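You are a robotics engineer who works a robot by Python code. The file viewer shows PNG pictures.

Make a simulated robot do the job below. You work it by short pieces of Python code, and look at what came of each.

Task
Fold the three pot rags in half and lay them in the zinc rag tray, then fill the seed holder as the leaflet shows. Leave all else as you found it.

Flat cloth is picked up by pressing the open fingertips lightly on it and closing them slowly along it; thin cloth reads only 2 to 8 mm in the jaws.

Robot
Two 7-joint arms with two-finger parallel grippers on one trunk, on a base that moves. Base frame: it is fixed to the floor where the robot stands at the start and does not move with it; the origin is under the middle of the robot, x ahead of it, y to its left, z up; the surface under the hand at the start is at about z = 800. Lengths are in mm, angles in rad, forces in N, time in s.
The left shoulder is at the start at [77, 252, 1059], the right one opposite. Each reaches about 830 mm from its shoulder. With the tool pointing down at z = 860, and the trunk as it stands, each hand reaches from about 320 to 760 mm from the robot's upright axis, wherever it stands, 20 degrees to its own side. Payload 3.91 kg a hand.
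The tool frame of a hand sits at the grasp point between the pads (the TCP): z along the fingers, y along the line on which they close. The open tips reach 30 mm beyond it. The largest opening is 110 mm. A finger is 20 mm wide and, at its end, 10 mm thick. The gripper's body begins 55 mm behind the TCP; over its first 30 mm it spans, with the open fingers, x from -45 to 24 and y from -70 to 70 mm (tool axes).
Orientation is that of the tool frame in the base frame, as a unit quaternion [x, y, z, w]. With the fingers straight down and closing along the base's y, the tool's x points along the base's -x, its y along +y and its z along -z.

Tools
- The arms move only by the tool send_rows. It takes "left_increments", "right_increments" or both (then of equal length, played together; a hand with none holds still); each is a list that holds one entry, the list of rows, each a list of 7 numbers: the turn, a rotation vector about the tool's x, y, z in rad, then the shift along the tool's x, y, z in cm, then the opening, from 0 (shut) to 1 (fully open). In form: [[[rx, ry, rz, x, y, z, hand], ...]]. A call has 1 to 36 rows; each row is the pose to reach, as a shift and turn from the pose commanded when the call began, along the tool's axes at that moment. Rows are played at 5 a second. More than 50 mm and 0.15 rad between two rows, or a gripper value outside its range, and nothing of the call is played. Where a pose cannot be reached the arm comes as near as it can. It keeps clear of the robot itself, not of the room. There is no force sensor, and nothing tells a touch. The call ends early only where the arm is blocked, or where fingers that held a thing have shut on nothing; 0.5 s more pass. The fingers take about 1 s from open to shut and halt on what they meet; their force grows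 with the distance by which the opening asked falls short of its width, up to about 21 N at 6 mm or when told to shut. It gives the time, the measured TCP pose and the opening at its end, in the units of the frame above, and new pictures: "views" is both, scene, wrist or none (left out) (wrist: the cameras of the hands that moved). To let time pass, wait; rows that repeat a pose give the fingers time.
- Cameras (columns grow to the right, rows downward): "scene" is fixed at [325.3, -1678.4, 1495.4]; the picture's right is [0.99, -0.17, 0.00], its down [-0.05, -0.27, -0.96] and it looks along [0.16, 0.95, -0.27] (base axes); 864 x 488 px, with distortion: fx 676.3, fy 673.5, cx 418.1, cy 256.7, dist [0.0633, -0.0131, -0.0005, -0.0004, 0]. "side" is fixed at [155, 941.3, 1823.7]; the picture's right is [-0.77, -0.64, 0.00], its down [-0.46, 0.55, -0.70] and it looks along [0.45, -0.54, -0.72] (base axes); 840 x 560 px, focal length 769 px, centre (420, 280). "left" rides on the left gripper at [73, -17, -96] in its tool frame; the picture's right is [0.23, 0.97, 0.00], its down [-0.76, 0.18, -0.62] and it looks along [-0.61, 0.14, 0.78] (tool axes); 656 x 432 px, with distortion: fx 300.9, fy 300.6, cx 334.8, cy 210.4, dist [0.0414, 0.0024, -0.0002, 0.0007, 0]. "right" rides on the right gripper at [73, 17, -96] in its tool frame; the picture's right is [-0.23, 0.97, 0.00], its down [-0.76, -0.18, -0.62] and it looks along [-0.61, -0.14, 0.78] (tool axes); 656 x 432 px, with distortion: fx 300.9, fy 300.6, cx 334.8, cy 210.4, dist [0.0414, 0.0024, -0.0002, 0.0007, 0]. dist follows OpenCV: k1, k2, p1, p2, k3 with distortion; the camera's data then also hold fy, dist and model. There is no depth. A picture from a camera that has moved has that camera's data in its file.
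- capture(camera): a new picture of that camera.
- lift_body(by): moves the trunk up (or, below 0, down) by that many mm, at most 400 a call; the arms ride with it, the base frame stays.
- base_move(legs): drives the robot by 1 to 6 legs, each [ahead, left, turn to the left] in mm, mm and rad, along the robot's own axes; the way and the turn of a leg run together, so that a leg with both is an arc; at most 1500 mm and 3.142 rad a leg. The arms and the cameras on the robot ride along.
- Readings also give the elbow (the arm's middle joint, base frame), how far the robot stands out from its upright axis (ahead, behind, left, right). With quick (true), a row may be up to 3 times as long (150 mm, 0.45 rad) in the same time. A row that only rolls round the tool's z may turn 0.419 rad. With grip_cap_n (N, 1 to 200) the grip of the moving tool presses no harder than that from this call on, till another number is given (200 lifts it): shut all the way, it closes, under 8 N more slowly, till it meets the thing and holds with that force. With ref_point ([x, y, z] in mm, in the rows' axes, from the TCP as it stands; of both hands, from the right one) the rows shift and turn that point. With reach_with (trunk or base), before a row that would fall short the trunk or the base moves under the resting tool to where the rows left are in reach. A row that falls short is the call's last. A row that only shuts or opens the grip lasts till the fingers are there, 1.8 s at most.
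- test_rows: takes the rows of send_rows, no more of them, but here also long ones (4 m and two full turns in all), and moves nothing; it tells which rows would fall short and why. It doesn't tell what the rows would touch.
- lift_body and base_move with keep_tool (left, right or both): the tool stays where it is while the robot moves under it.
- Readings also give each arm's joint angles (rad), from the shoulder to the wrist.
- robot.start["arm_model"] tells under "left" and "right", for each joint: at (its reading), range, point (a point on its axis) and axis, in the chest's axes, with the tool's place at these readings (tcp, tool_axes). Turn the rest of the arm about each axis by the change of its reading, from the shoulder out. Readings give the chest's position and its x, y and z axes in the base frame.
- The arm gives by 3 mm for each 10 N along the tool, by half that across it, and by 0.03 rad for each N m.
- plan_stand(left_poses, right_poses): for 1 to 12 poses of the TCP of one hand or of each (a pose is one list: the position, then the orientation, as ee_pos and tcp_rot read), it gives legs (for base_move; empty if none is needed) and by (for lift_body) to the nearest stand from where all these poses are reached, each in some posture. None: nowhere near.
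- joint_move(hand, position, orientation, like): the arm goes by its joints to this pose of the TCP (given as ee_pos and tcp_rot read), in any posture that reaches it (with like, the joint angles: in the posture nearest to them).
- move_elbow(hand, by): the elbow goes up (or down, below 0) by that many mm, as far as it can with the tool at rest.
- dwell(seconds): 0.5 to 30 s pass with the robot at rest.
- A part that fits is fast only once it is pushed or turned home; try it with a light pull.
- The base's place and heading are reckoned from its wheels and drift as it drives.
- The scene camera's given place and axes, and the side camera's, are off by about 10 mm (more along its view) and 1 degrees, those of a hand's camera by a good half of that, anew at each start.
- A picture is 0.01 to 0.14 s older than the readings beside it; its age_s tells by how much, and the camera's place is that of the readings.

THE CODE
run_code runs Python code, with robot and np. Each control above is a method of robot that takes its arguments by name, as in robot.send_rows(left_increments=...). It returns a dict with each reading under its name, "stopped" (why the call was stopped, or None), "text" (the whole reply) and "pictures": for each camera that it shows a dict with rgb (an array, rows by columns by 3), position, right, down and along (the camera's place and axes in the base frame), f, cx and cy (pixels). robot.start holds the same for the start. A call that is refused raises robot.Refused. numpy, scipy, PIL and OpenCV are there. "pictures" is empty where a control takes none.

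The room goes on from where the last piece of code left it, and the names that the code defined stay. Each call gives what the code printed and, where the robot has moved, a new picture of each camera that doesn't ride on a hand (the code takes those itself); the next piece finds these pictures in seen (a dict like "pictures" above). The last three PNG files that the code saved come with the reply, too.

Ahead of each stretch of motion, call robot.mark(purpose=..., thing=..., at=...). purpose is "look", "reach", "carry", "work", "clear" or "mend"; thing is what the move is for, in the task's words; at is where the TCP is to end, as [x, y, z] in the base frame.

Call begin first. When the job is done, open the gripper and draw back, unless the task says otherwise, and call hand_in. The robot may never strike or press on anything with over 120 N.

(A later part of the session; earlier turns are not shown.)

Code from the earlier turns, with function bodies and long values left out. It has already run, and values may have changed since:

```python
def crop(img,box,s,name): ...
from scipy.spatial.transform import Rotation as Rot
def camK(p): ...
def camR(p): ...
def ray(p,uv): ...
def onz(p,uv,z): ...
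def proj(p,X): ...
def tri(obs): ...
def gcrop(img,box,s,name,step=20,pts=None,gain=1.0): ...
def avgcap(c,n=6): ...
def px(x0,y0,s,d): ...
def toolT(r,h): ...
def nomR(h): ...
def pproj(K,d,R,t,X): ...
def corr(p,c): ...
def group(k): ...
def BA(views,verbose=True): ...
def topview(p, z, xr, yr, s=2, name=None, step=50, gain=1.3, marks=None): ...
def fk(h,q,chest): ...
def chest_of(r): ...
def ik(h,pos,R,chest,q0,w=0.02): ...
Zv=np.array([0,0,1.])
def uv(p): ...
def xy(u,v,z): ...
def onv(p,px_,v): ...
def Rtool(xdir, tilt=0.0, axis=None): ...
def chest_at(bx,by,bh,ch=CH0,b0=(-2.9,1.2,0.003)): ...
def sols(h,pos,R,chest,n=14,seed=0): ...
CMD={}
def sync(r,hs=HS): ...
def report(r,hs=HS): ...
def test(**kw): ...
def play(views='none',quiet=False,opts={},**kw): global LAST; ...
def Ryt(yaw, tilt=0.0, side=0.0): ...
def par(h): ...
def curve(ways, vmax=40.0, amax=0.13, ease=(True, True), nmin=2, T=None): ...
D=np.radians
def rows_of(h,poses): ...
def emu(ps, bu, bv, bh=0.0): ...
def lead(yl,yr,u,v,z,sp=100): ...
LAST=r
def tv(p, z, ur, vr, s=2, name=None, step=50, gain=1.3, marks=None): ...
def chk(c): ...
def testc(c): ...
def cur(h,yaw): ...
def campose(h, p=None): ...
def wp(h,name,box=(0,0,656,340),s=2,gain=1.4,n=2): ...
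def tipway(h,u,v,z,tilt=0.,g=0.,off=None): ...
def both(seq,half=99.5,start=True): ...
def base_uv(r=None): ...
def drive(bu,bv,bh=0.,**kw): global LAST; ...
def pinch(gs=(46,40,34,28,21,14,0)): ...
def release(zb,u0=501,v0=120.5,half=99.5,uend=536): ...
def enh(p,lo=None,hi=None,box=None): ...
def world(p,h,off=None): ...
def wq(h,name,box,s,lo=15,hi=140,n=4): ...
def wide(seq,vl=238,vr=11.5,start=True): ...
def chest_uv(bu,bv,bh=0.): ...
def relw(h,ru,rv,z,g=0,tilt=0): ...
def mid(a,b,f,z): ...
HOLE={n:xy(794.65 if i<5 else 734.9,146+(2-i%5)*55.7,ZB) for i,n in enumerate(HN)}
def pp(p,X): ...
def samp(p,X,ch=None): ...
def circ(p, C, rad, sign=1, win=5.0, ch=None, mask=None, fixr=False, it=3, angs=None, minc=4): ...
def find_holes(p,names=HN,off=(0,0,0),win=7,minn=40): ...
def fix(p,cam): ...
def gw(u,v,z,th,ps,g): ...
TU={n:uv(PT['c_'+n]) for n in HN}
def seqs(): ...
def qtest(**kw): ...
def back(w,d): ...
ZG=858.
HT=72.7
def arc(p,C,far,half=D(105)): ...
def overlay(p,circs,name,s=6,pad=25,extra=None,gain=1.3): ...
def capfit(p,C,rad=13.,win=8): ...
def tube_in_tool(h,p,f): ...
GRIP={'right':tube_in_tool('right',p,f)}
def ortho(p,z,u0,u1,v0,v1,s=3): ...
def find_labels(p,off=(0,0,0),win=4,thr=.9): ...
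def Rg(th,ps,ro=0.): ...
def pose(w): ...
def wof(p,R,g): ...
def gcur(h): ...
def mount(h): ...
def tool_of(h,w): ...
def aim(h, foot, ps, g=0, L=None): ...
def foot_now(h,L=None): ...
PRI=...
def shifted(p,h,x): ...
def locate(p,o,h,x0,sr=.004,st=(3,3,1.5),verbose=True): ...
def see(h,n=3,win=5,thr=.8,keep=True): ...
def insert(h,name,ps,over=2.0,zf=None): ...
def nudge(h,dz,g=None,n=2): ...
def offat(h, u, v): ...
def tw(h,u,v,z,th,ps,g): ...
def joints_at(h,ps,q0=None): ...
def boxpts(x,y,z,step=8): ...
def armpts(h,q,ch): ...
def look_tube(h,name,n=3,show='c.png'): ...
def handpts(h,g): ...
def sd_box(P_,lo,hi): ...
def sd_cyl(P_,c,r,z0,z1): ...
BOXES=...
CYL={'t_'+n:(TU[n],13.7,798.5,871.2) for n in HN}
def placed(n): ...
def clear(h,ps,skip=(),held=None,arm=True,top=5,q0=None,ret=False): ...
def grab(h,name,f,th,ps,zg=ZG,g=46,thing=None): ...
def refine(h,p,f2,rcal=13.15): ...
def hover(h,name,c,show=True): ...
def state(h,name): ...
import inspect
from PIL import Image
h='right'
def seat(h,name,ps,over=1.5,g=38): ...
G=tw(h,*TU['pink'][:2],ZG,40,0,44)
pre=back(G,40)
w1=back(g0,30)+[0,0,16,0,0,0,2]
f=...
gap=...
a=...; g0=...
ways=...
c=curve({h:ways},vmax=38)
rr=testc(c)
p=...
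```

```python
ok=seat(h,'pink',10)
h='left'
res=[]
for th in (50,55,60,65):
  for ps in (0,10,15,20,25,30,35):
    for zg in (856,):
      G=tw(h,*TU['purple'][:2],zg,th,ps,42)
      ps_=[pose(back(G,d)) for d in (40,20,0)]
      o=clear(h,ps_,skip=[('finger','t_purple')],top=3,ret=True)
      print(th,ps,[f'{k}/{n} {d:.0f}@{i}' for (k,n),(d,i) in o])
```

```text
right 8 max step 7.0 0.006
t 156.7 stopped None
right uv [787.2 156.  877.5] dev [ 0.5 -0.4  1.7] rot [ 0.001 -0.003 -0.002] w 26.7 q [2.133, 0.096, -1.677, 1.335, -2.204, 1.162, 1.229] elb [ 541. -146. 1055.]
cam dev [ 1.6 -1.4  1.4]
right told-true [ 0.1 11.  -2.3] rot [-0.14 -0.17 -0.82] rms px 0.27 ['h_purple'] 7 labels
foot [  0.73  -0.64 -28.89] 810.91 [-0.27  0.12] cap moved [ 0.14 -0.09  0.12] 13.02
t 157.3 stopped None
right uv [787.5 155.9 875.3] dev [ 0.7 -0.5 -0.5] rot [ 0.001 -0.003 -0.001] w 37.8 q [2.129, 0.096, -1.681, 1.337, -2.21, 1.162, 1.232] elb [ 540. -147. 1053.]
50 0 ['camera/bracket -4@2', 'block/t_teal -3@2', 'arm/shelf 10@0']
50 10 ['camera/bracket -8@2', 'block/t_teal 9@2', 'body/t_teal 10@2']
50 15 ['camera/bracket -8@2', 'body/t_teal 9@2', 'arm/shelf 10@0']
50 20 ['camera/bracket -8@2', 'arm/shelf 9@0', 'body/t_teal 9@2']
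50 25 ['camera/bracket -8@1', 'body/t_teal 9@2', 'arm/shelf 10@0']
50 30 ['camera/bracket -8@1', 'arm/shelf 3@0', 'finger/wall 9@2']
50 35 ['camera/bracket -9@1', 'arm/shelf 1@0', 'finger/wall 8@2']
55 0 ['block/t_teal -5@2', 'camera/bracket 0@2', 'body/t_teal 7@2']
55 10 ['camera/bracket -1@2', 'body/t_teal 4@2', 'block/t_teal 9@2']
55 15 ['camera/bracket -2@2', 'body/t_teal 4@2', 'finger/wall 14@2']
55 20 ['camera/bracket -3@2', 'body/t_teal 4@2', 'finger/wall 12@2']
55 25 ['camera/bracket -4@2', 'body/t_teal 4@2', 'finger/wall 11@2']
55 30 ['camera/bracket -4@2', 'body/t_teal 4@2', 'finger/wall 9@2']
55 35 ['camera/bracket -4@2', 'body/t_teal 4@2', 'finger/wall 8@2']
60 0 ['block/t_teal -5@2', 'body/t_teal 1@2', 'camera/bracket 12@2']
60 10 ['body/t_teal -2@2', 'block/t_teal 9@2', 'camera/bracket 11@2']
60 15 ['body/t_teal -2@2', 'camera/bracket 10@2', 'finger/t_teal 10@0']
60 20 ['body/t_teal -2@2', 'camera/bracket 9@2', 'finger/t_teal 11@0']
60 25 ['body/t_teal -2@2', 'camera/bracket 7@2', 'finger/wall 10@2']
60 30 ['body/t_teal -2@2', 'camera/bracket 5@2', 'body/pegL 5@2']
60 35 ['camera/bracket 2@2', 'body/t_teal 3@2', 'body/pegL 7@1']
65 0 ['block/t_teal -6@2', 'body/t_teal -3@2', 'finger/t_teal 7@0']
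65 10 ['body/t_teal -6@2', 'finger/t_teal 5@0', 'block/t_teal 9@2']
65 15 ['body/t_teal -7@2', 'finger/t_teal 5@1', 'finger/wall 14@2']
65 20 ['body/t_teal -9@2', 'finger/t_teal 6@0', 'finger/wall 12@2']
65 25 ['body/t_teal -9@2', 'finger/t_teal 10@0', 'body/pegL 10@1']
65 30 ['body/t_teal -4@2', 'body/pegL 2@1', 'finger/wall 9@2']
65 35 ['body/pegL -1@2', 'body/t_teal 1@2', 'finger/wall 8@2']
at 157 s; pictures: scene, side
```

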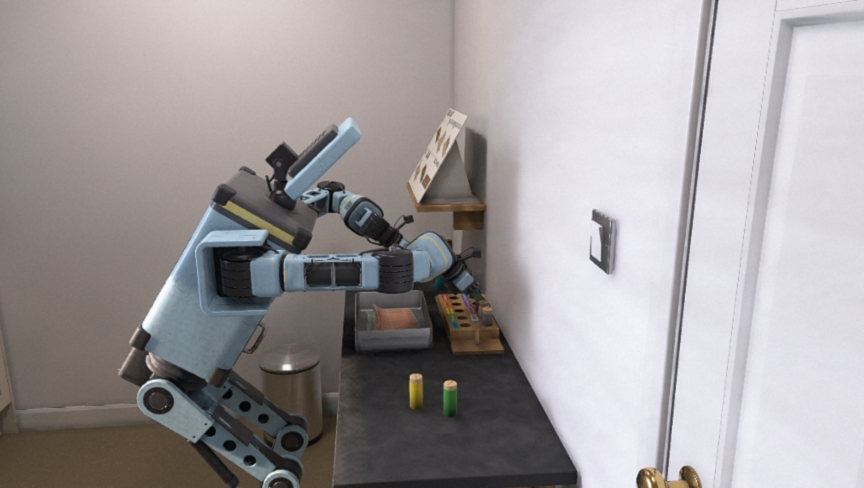

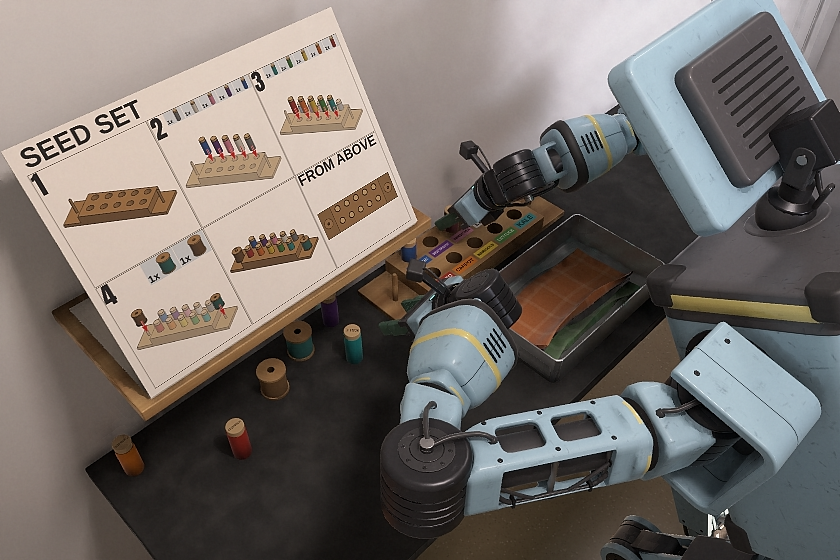

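```python
import glob
L=sorted(glob.glob('pics/*')); print(len(L)); print(L[:10],L[-10:])
sc_=fix(avgcap('scene',8),'scene'); sd_=fix(avgcap('side',8),'side')
Image.fromarray(sd_['rgb'].astype(np.uint8)).crop((360,130,560,370)).resize((1000,1200),Image.LANCZOS).save('a.png')
Image.fromarray(sc_['rgb'].astype(np.uint8)).crop((340,180,520,330)).resize((1260,1050),Image.LANCZOS).save('b.png')
```

```text
1180
['pics/000_left.json', 'pics/000_left.png', 'pics/000_right.json', 'pics/000_right.png', 'pics/000_scene.json', 'pics/000_scene.png', 'pics/000_side.json', 'pics/000_side.png', 'pics/001_scene.json', 'pics/001_scene.png'] ['pics/654_right.json', 'pics/654_right.png', 'pics/655_right.json', 'pics/655_right.png', 'pics/656_right.json', 'pics/656_right.png', 'pics/658_scene.json', 'pics/658_scene.png', 'pics/658_side.json', 'pics/658_side.png']
at 157 s; pictures: a.png, b.png
```

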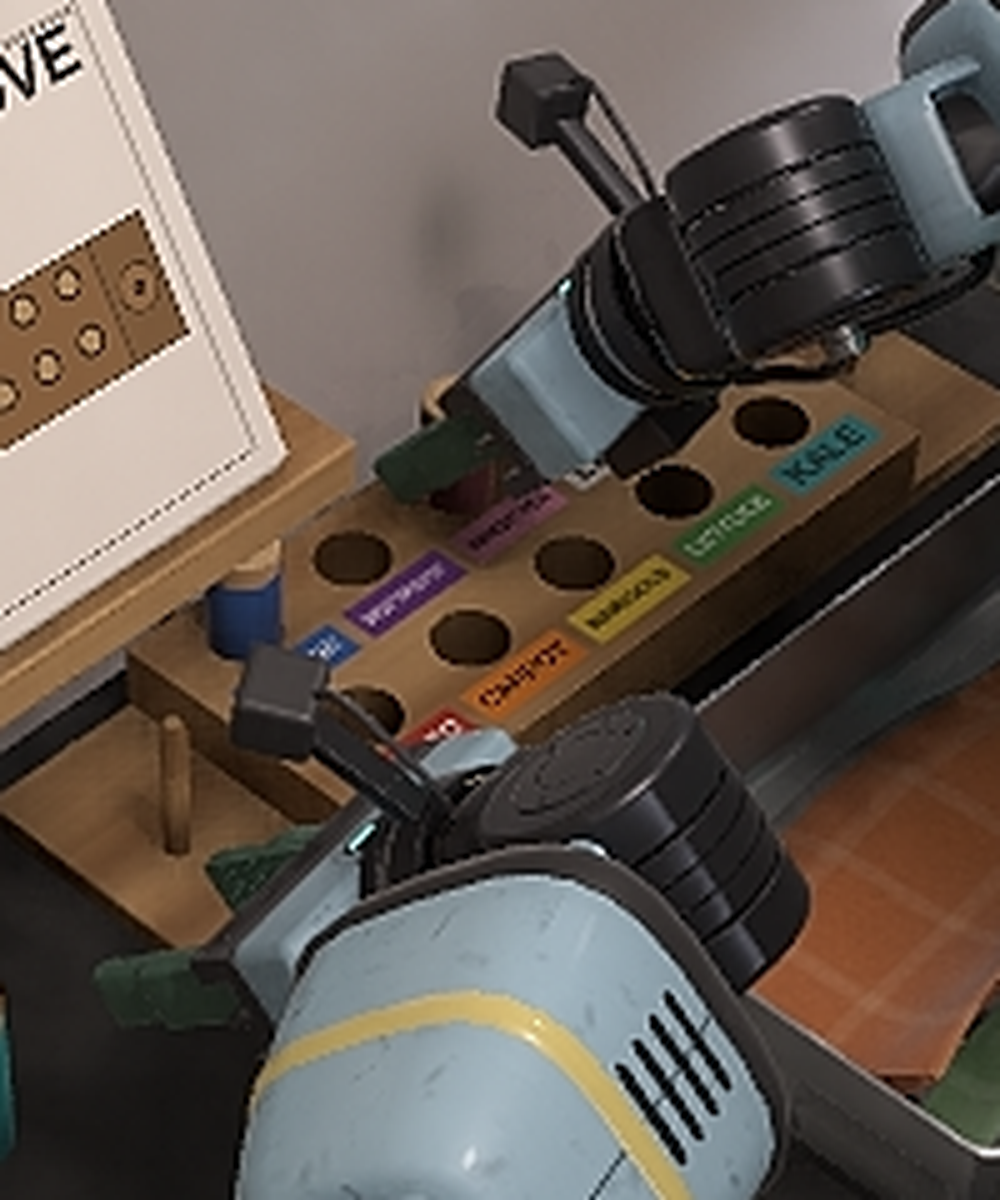

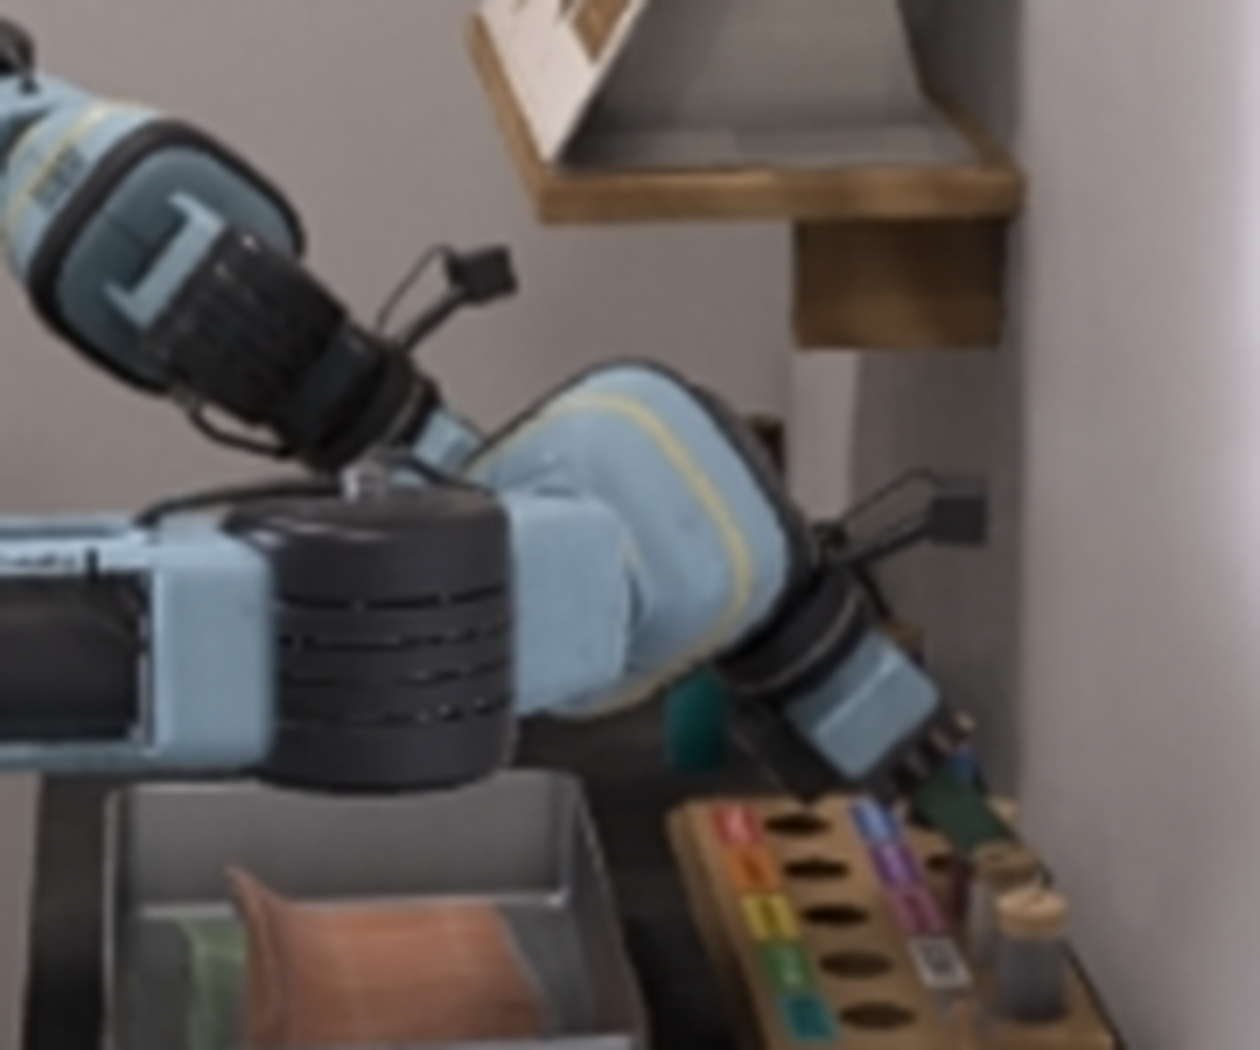

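```python
from PIL import ImageDraw
import itertools
def boxedges(lo,hi):
    C=np.array(list(itertools.product(*zip(lo,hi))),float); return [(C[i],C[j]) for i in range(8) for j in range(i) if (C[i]!=C[j]).sum()==1]
def hand_edges(h,g):
    s=-1 if h=='left' else 1
    E=boxedges((-24,-62,-106),(24,62,-55))+boxedges((-45,-18,-105),(-24,18,-55))
    for k in (1,-1): E+=boxedges((-10,min(k*g/2,k*(g/2+10)),8),(10,max(k*g/2,k*(g/2+10)),30))
    quad=np.array([(98,-120),(86,-95),(65,-110),(78,-132)],float)
    for i in range(4):
        a,b=quad[i],quad[(i+1)%4]
        for y in (-17,17): E.append((np.array([a[0],s*17+y,a[1]]),np.array([b[0],s*17+y,b[1]])))
        E.append((np.array([a[0],s*17-17,a[1]]),np.array([a[0],s*17+17,a[1]])))
    return E
def wire(p,segs,box,s,name,gain=1.5):
    img=(255*np.clip((p['rgb']/255.)**(1/gain),0,1)).astype(np.uint8)
    im=Image.fromarray(img).crop(box); im=im.resize((im.width*s,im.height*s),Image.BICUBIC); d=ImageDraw.Draw(im)
    for a,b in segs:
        q=(pp(p,np.array([a,b]))+.5-box[:2])*s; d.line([tuple(q[0]),tuple(q[1])],fill=(255,255,0))
    im.save(name)
def hand_world(h):
    t,R=toolT(LAST,h); o=offat(h,*uv(t)[:2]); Rx=Rot.from_rotvec(PRI[h][3:]).as_matrix(); t=t-xy(*o); R=Rx@R
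    return [(t+R@a,t+R@b) for a,b in hand_edges(h,CMD[h][2])]
segs=hand_world('right')+hand_world('left')+[(xy(*a),xy(*b)) for n in ('bracket','shelf','block') for a,b in boxedges(*BOXES[n])]
wire(sd_,segs,(365,120,545,350),6,'a.png'); wire(sc_,segs,(380,190,510,330),9,'b.png')
```

```text
at 157 s; pictures: a.png, b.png
```

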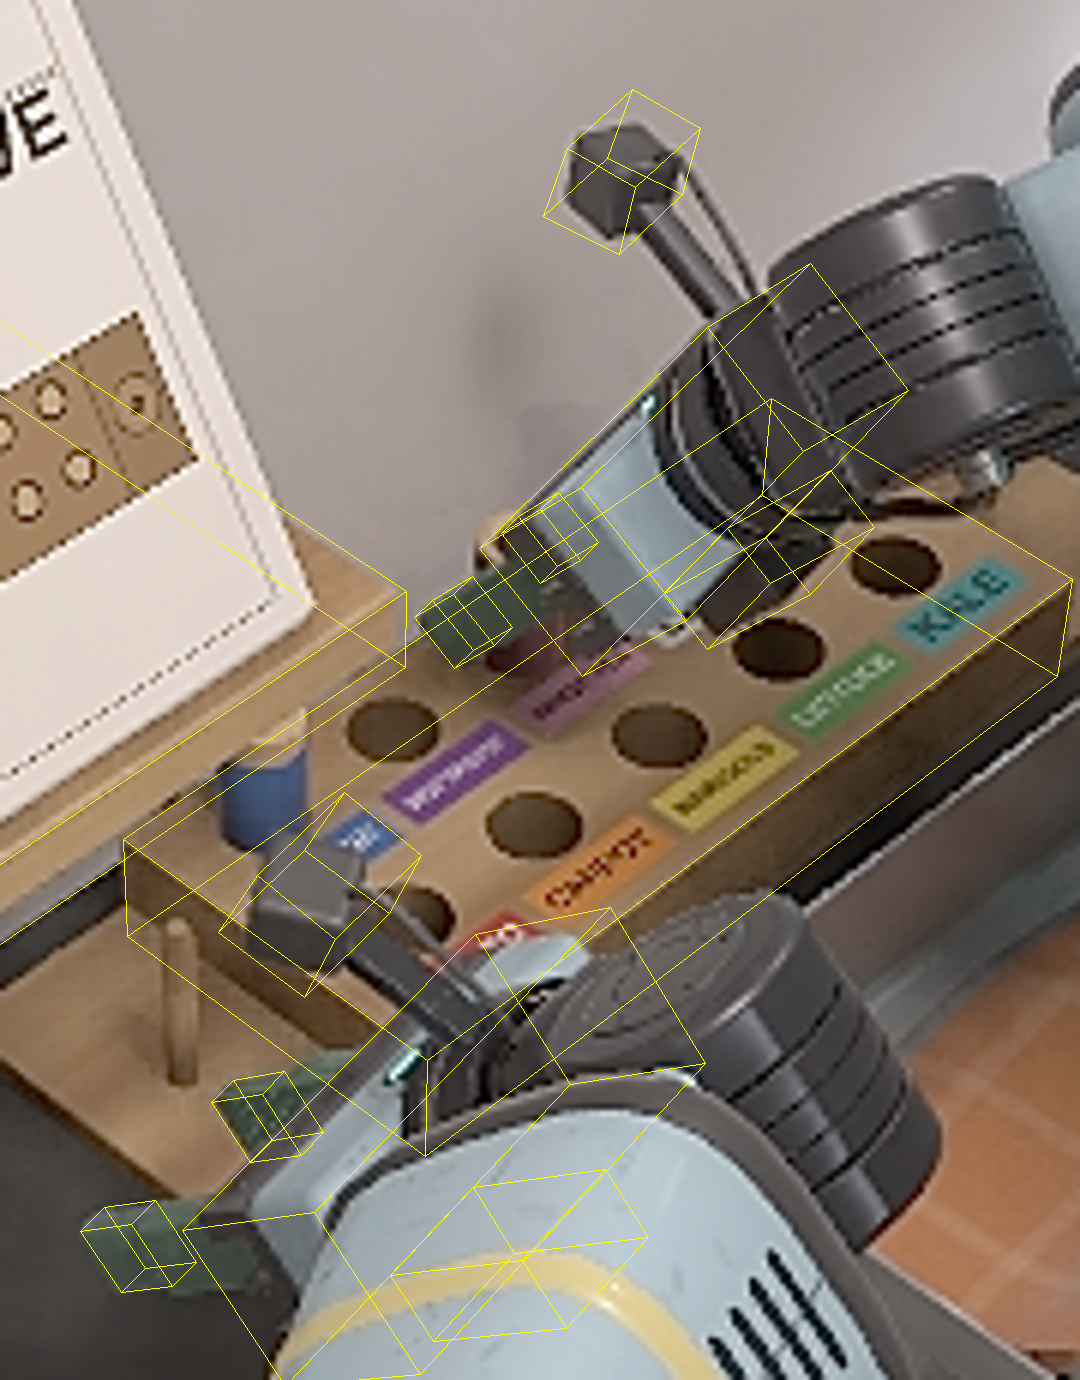

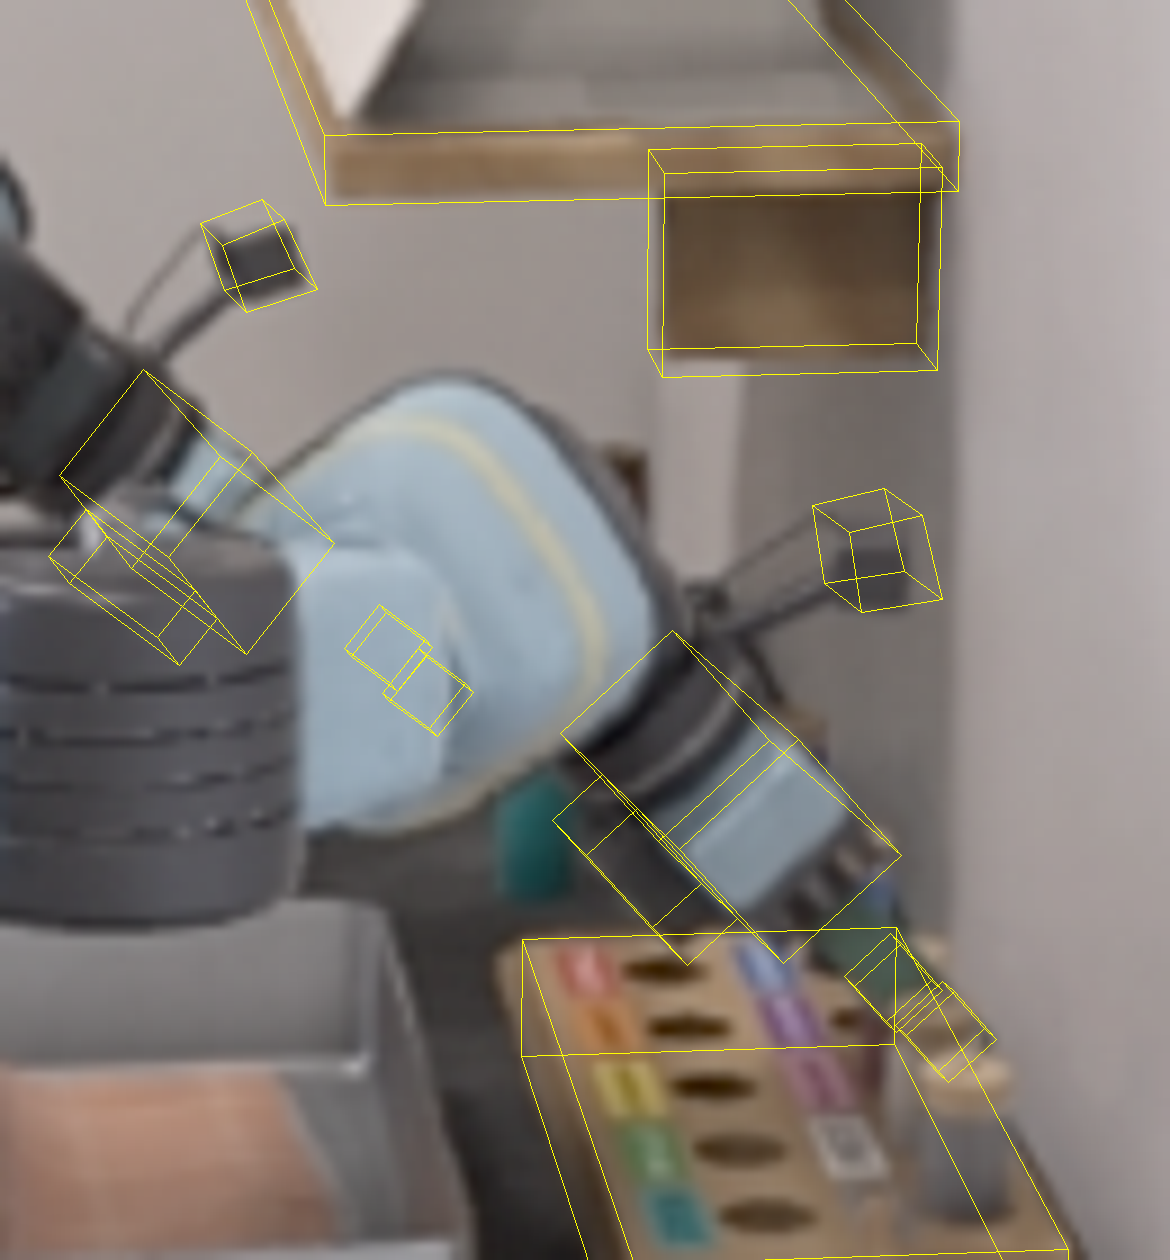

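```python
h='left'; res=[]
for th in (56,58,60,62,64):
  for ps in (10,14,18):
    for zg in (858,861,863):
      for bk in (5,8):
        G=back(tw(h,*TU['purple'][:2],zg,th,ps,42),bk)
        ps_=[pose(back(G,d)) for d in (30,15,0)]+[pose(G+[-3,0,5,0,0,0,0])]
        o=clear(h,ps_,skip=[('finger','t_purple')],top=4,ret=True,arm=False)
        res.append((o[0][1][0],th,ps,zg,bk,[f'{k}/{n} {d:.0f}@{i}' for (k,n),(d,i) in o]))
for x in sorted(res,key=lambda a:-a[0])[:14]: print(x[1:])
```

```text
(60, 10, 863, 8, ['body/t_teal 9@2', 'block/t_teal 9@2', 'camera/bracket 11@3', 'finger/t_teal 17@0'])
(60, 14, 863, 8, ['body/t_teal 9@2', 'camera/bracket 10@2', 'block/t_teal 15@2', 'finger/t_teal 16@0'])
(60, 18, 863, 8, ['body/t_teal 9@2', 'camera/bracket 9@3', 'finger/t_teal 16@0', 'finger/wall 20@2'])
(60, 10, 863, 5, ['body/t_teal 7@2', 'block/t_teal 9@3', 'camera/bracket 9@3', 'finger/t_teal 17@0'])
(60, 14, 863, 5, ['body/t_teal 7@2', 'camera/bracket 8@3', 'block/t_teal 15@3', 'finger/t_teal 16@2'])
(60, 18, 863, 5, ['body/t_teal 7@2', 'camera/bracket 7@3', 'finger/t_teal 16@0', 'finger/wall 17@2'])
(60, 10, 861, 8, ['body/t_teal 7@2', 'block/t_teal 9@3', 'camera/bracket 12@3', 'finger/t_teal 15@2'])
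(60, 14, 861, 8, ['body/t_teal 7@2', 'camera/bracket 11@3', 'finger/t_teal 14@0', 'block/t_teal 15@2'])
(60, 18, 861, 8, ['body/t_teal 7@2', 'camera/bracket 10@3', 'finger/t_teal 14@0', 'finger/wall 20@2'])
(58, 10, 861, 8, ['camera/bracket 6@3', 'body/t_teal 9@2', 'block/t_teal 9@2', 'finger/t_teal 18@0'])
(58, 10, 858, 8, ['body/t_teal 6@2', 'camera/bracket 8@2', 'block/t_teal 9@3', 'finger/t_teal 15@2'])
(58, 14, 858, 8, ['body/t_teal 6@2', 'camera/bracket 7@2', 'finger/t_teal 14@0', 'block/t_teal 15@2'])
(58, 18, 858, 8, ['body/t_teal 6@2', 'camera/bracket 6@2', 'finger/t_teal 14@0', 'finger/wall 20@2'])
(58, 10, 863, 8, ['camera/bracket 6@3', 'block/t_teal 9@2', 'body/t_teal 11@2', 'finger/t_teal 19@0'])
at 157 s; pictures: none, as the robot has not moved
```

```python
h='right'; g0=np.array(gcur(h)); GY=tw(h,*TU['yellow'][:2],ZG,40,0,46); preY=back(GY,40)
w1=back(g0,32)+[0,0,14,0,0,0,2]
ways=[g0,w1,tw(h,725,95,925,40,9,42),tw(h,650,-80,930,40,5,46),tw(h,575,-250,915,40,1,46),preY]
cR=curve({h:ways},vmax=42); chk(cR); clear(h,cR[h],top=6); rr=testc(cR); clear(h,[pose(GY)],skip=[('finger','t_yellow')])
h='left'; g0=np.array(gcur(h)); GP=back(tw(h,*TU['purple'][:2],861,60,14,42),7); preP=back(GP,32)
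ways=[g0,(g0+preP)/2+[0,-3,3,D(3),0,0,0],preP]
cL=curve({h:ways},vmax=20); chk(cL); clear(h,cL[h],top=6); rr=testc(cL); print(np.round(preP,2))
clear(h,[pose(back(GP,d)) for d in (32,20,10,0)],skip=[('finger','t_purple')],top=6); rr=test(left=[pose(preP),pose(GP)])
```

```text
right 17 max step 38.8 0.019
right clearances: ['finger/t_pink 5 @0', 'finger/t_white 6 @0', 'finger/t_yellow 8 @15', 'finger/block 26 @0', 'finger/wall 32 @0', 'body/t_white 51 @0']
every row is in reach
right clearances: ['finger/t_green 35 @0', 'body/t_yellow 39 @0', 'finger/table 39 @0', 'block/t_yellow 53 @0', 'block/table 82 @0']
left 9 max step 17.1 0.045
left clearances: ['finger/t_teal 7 @4', 'finger/t_purple 13 @8', 'camera/shelf 16 @0', 'body/t_teal 25 @8', 'camera/bracket 29 @8', 'block/t_teal 31 @8']
every row is in reach
[770.95 437.03 884.25   1.05   0.24   0.    42.  ]
left clearances: ['body/t_teal 6 @3', 'camera/bracket 11 @3', 'finger/t_teal 14 @0', 'block/t_teal 15 @3', 'finger/wall 21 @3', 'body/pegL 26 @3']
every row is in reach
at 157 s; pictures: scene, side
```

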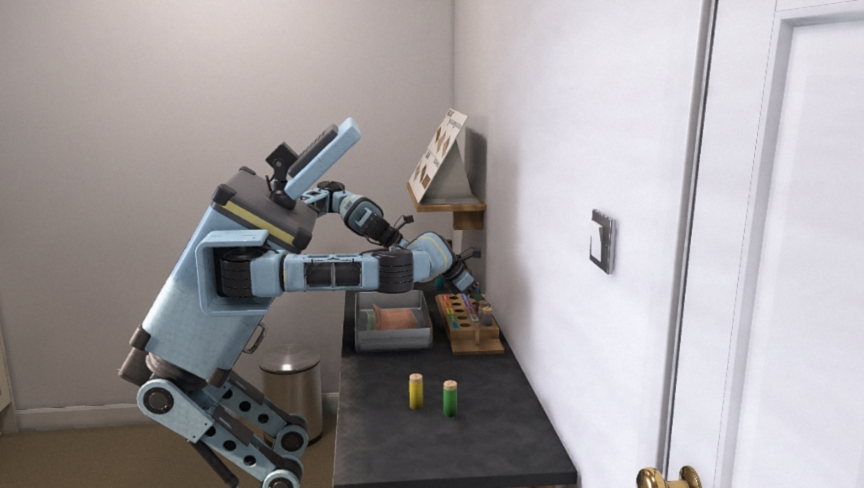

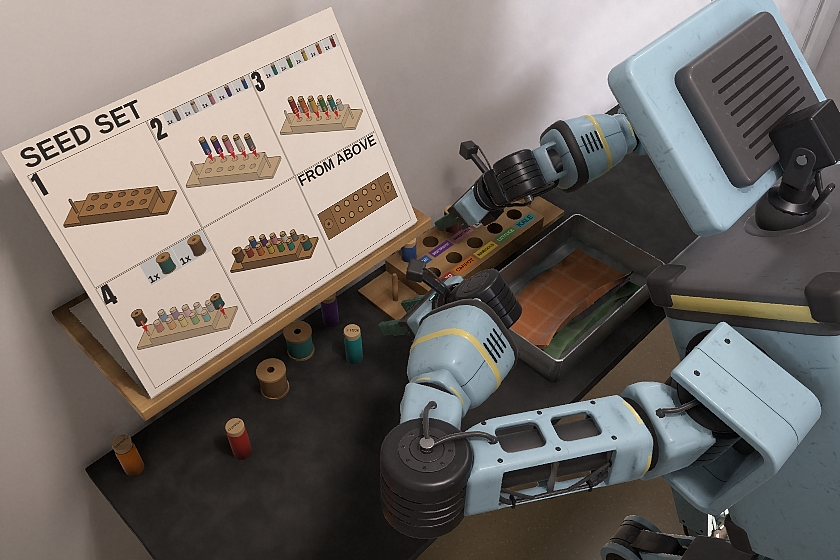

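```python
h='right'; g0=np.array(gcur(h)); w1=back(g0,32)+[0,0,14,0,0,0,2]
ways=[g0,w1,tw(h,725,95,925,40,9,42),tw(h,640,-80,930,40,5,46),tw(h,552,-265,915,40,1,46),preY]
cR=curve({h:ways},vmax=42); clear(h,cR[h],top=4); ok1='every row' in testc(cR)['text']
h='left'; g0=np.array(gcur(h))
ways=[g0,(g0+preP)/2+[0,-7,8,D(4),0,0,0],preP]
cL=curve({h:ways},vmax=20); o=clear(h,cL[h],top=4,ret=True); print(o); ok2='every row' in testc(cL)['text']
if ok1 and ok2 and o[0][1][0]>9:
    robot.mark(purpose='reach',thing='yellow seed tube',at=[float(x) for x in pose(GY)[0]])
    r=play(**cR)
    robot.mark(purpose='reach',thing='purple seed tube',at=[float(x) for x in pose(GP)[0]])
    r=play(**cL); p,f=look_tube('left','purple'); Image.fromarray(p['rgb']).save('b.png')
    sc_=fix(avgcap('scene',6),'scene'); segs=hand_world('left')+[(xy(*a),xy(*b)) for n in ('bracket',) for a,b in boxedges(*BOXES[n])]
    wire(sc_,segs,(380,190,510,310),9,'a.png')
```

```text
right clearances: ['finger/t_pink 5 @0', 'finger/t_white 6 @0', 'finger/t_yellow 10 @15', 'finger/block 26 @0']
right hand would fall short: row 12, 13, 14 (row 12: joint 4 at its end (1 is at the shoulder); short by 20.0 mm and 0.0 rad; another posture of the arm reaches the last pose; with reach_with the robot looks for a place from which the rows are in reach)
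[(('finger', 't_purple'), (np.float64(12.96753917068781), 8)), (('finger', 't_teal'), (np.float64(13.492377360365772), 4)), (('camera', 'shelf'), (np.float64(15.190910798791915), 0)), (('body', 't_teal'), (np.float64(24.81900213735112), 8))]
every row is in reach
at 157 s; pictures: scene, side
```

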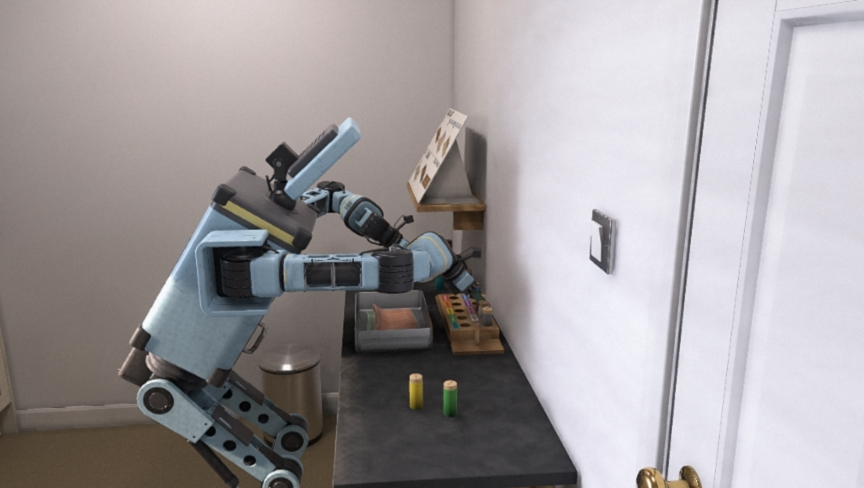

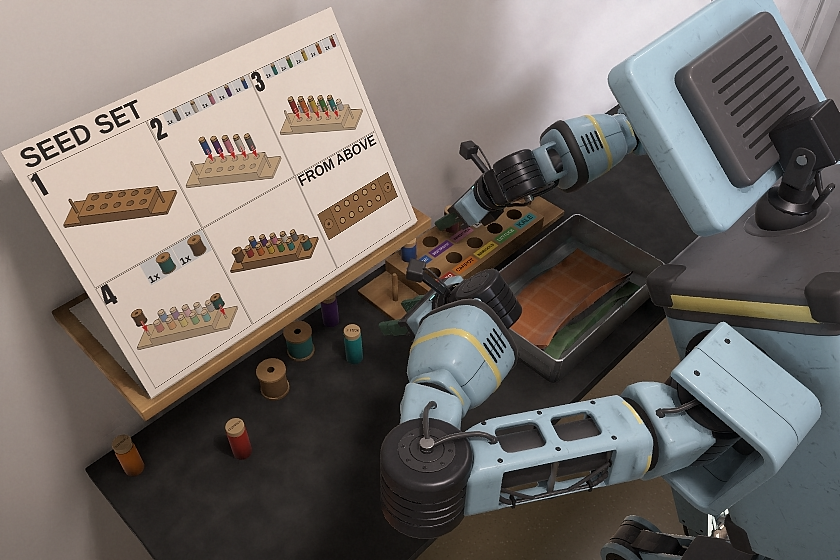

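```python
h='right'; g0=np.array(gcur(h)); w1=back(g0,32)+[0,0,14,0,0,0,2]
GY=tw(h,*TU['yellow'][:2],ZG,32,0,46); preY=back(GY,42)
ways=[g0,w1,tw(h,728,95,925,39,9,42),tw(h,655,-80,932,35,5,46),tw(h,575,-268,922,32,1,46),preY]
cR=curve({h:ways},vmax=42); o1=clear(h,cR[h][3:],top=4,ret=True); print(o1); ok1='every row' in testc(cR)['text']
if ok1 and ok2 and o1[0][1][0]>8:
    robot.mark(purpose='reach',thing='yellow seed tube',at=[float(x) for x in pose(GY)[0]])
    r=play(**cR)
    robot.mark(purpose='reach',thing='purple seed tube',at=[float(x) for x in pose(GP)[0]])
    r=play(**cL); p,f=look_tube('left','purple'); Image.fromarray(p['rgb']).save('b.png')
    sc_=fix(avgcap('scene',6),'scene'); segs=hand_world('left')+[(xy(*a),xy(*b)) for n in ('bracket',) for a,b in boxedges(*BOXES[n])]
    wire(sc_,segs,(380,190,510,310),9,'a.png')
```

```text
[(('finger', 't_yellow'), (np.float64(11.472275126212148), 12)), (('finger', 't_grey'), (np.float64(53.2192538607721), 0)), (('finger', 'tray'), (np.float64(54.05456746897275), 4)), (('finger', 't_white'), (np.float64(54.652710942738835), 0))]
every row is in reach
t 161.2 stopped None
right uv [ 554.9 -319.6  901.8] dev [-0.   0.2  0.6] rot [ 0.002 -0.003  0.003] w 46.8 q [2.204, 1.717, -1.621, 2.351, -1.92, 1.143, 0.709] elb [ 189. -479. 1057.]
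t 163.5 stopped None
left uv [761.7 434.8 890.1] dev [ 0.8  0.3 -0.2] rot [-0.002 -0.    -0.003] w 41.7 q [2.217, 0.995, -1.894, 1.965, -2.737, 1.133, 1.623] elb [ 408.  623. 1064.]
purple cap told [805.  448.  874.9] vs map [1.3 2.8 0. ] r 13.12 n 59
at 163 s; pictures: scene, side, c.png, b.png, a.png
```

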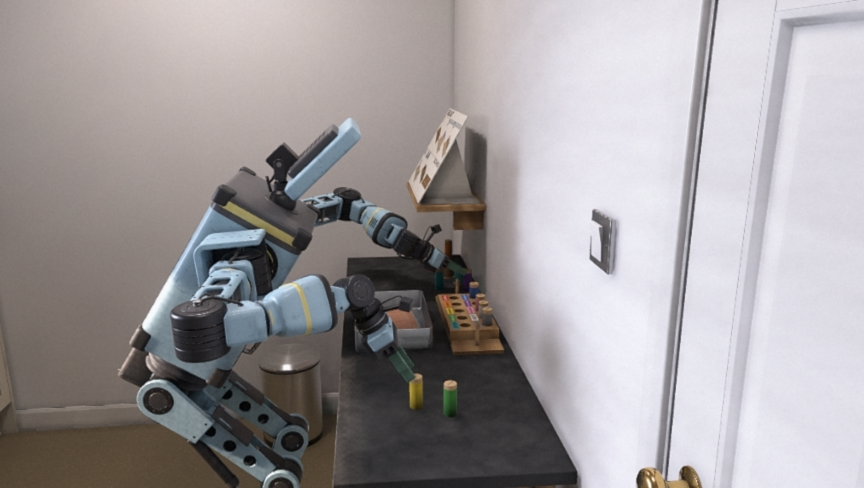

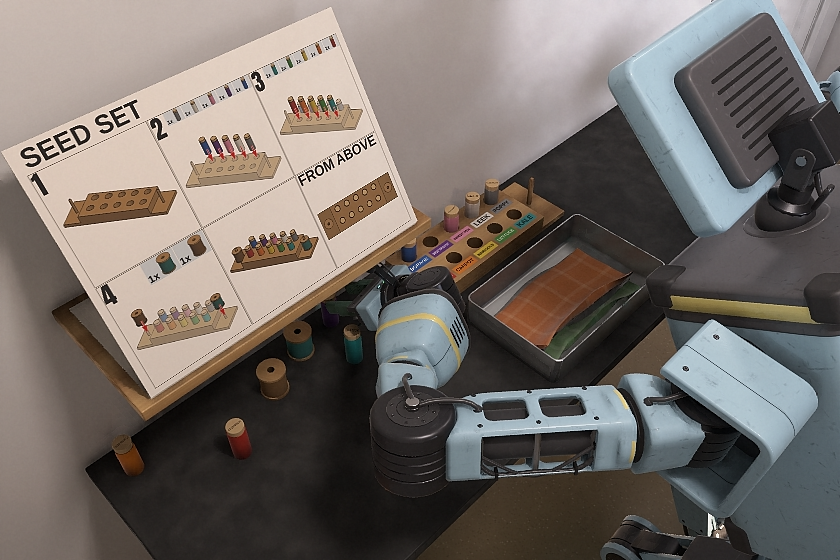

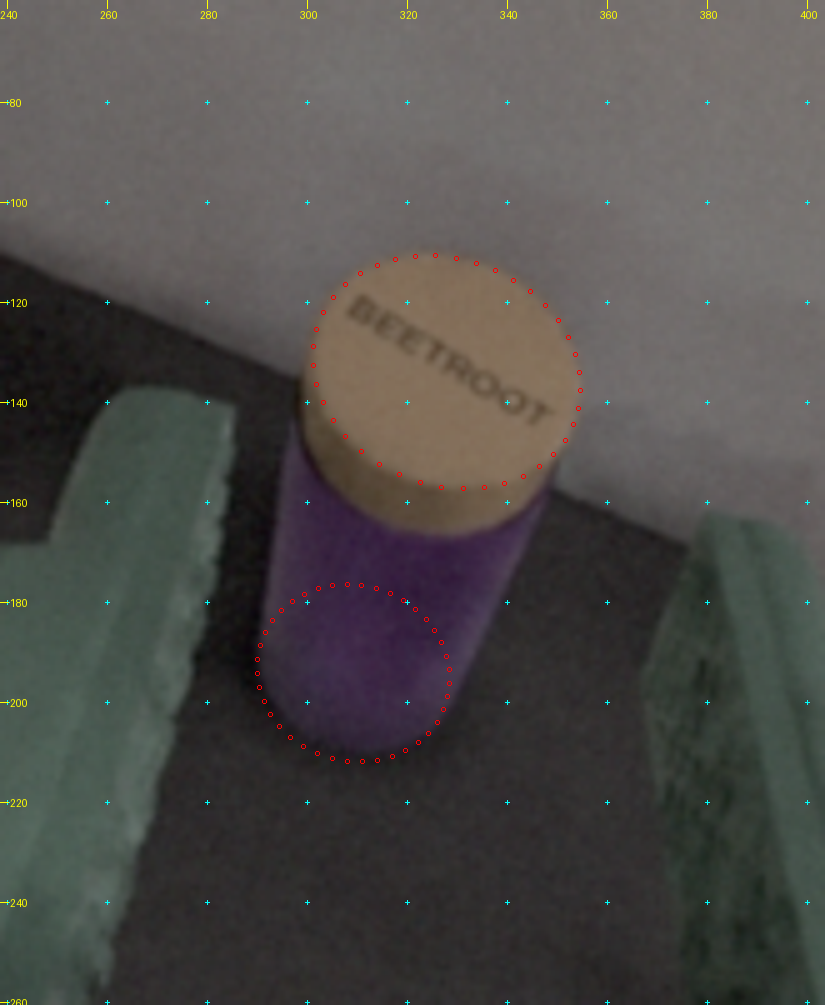

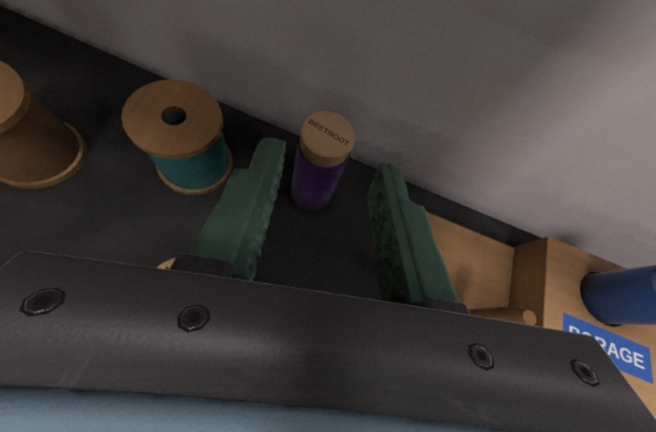

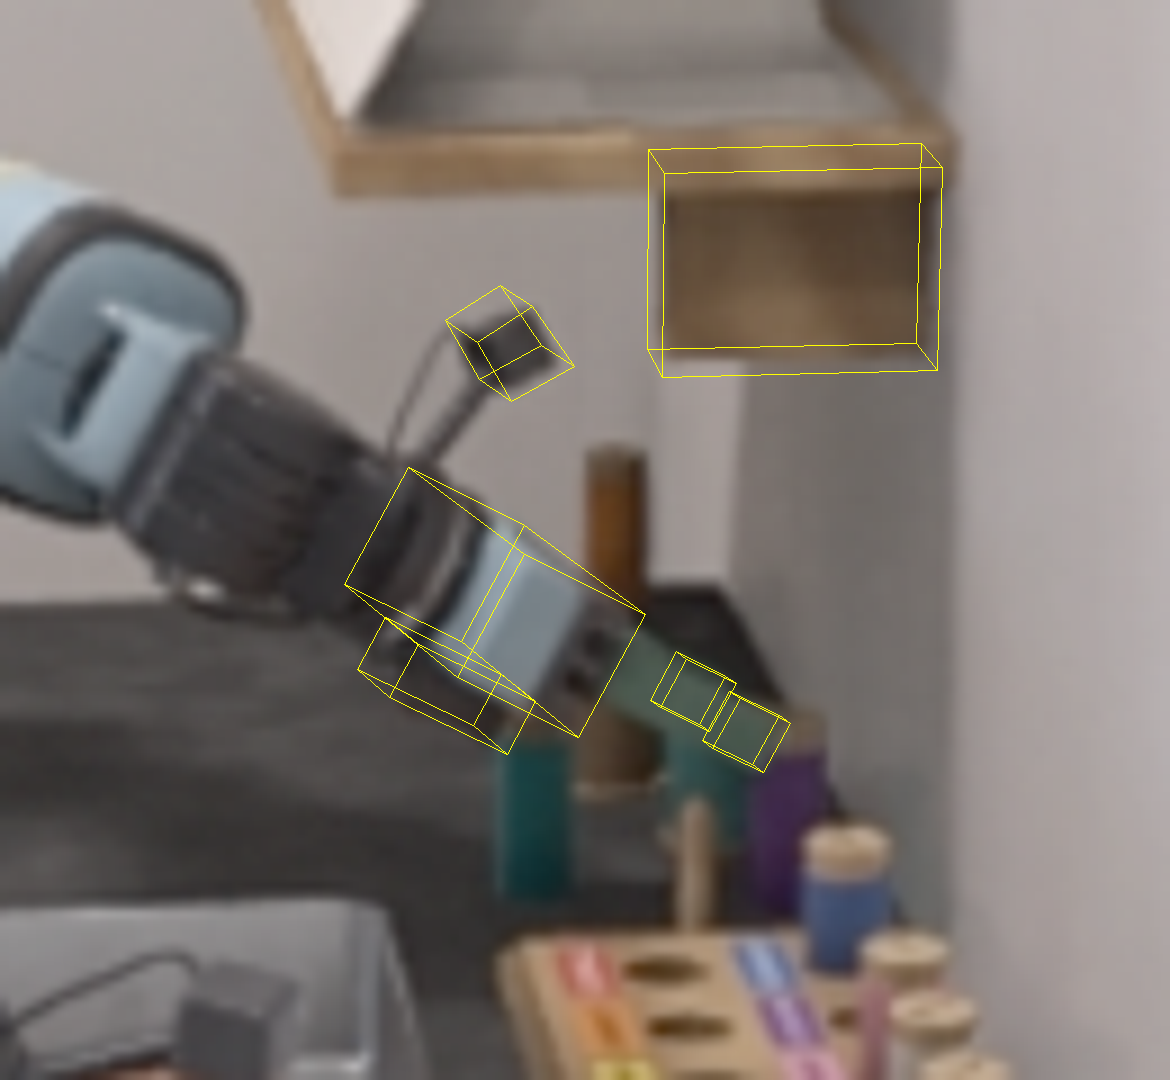

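```python
pSp=fix(avgcap('left',6),'left')
def grab2(h,name,f,th,ps,zg=ZG,g=46,bk=0,vmax=16):
    w=back(gw(*uv(f[0])[:2],uv(f[0])[2]-(871.2-zg),th,ps,g),bk)
    c=curve({h:[gcur(h),w]},vmax=vmax); c[h]+=[pose(np.r_[w[:6],0])]
    clear(h,c[h][-3:-1],skip=[('finger','t_'+name)],top=3)
    robot.mark(purpose='reach',thing=name+' seed tube',at=[float(a) for a in c[h][-1][0]])
    r=play(**c); p=fix(avgcap(h,3),h); f2=capfit(p,f[0],13.1,win=3)
    GRIP[h]=tube_in_tool(h,p,f2); print('grip',GRIP[h][0].round(2),GRIP[h][1].round(3),'r',f2[1].round(2),f2[2],'moved',uv(f2[0]-f[0]).round(1))
    del CYL['t_'+name]; return p,f2
h='left'
p,f2=grab2(h,'purple',f,60,14,zg=861,g=42,bk=7,vmax=13)
overlay(p,[f2[:2],(f2[0]-HT*Zv,13.6)],'c.png',s=5,pad=50,gain=1.5)
sc_=fix(avgcap('scene',6),'scene'); wire(sc_,[],(380,190,510,310),9,'a.png')
g0=np.array(gcur(h)); a=np.array(aim(h,HOLE['purple']+7*Zv,-5))
ways=[g0,g0+[-7,-2,8,0,0,0,0],g0+[-30,-12,25,0,0,0,0],tw(h,735,392,908,60,10,0),tw(h,708,325,922,60,5,0),tw(h,722,250,924,60,0,0),tw(h,765,206,920,60,-4,0),a+[-5,0,5,0,0,0,0],a]
c=curve({h:ways},vmax=28); chk(c); clear(h,c[h],held=(13.7,HT),skip=[('held','table')],top=9); print(a.round(2)); rr=testc(c)
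```

```text
left clearances: ['body/t_teal 6 @1', 'camera/bracket 9 @1', 'block/t_teal 12 @1']
t 165.4 stopped None
left uv [789.8 444.6 874.5] dev [0.8 0.5 0.3] rot [-0.002 -0.    -0.003] w 26.7 q [2.173, 0.953, -1.883, 1.836, -2.749, 1.051, 1.609] elb [ 420.  614. 1056.]
grip [ 8.33 -0.18 14.29] [ 0.866  0.002 -0.501] r 13.17 57 moved [0.3 0.3 0. ]
left 15 max step 25.7 0.044
left clearances: ['held/block 9 @14', 'camera/shelf 9 @5', 'camera/bracket 11 @0', 'body/t_teal 14 @0', 'block/t_teal 15 @0', 'finger/t_teal 20 @0', 'held/pegL 23 @6', 'finger/t_pink 23 @14', 'finger/t_blue 24 @14']
[792.05 211.97 918.84   1.05  -0.08  -0.01   0.  ]
every row is in reach
at 165 s; pictures: scene, side, c.png, a.png
```

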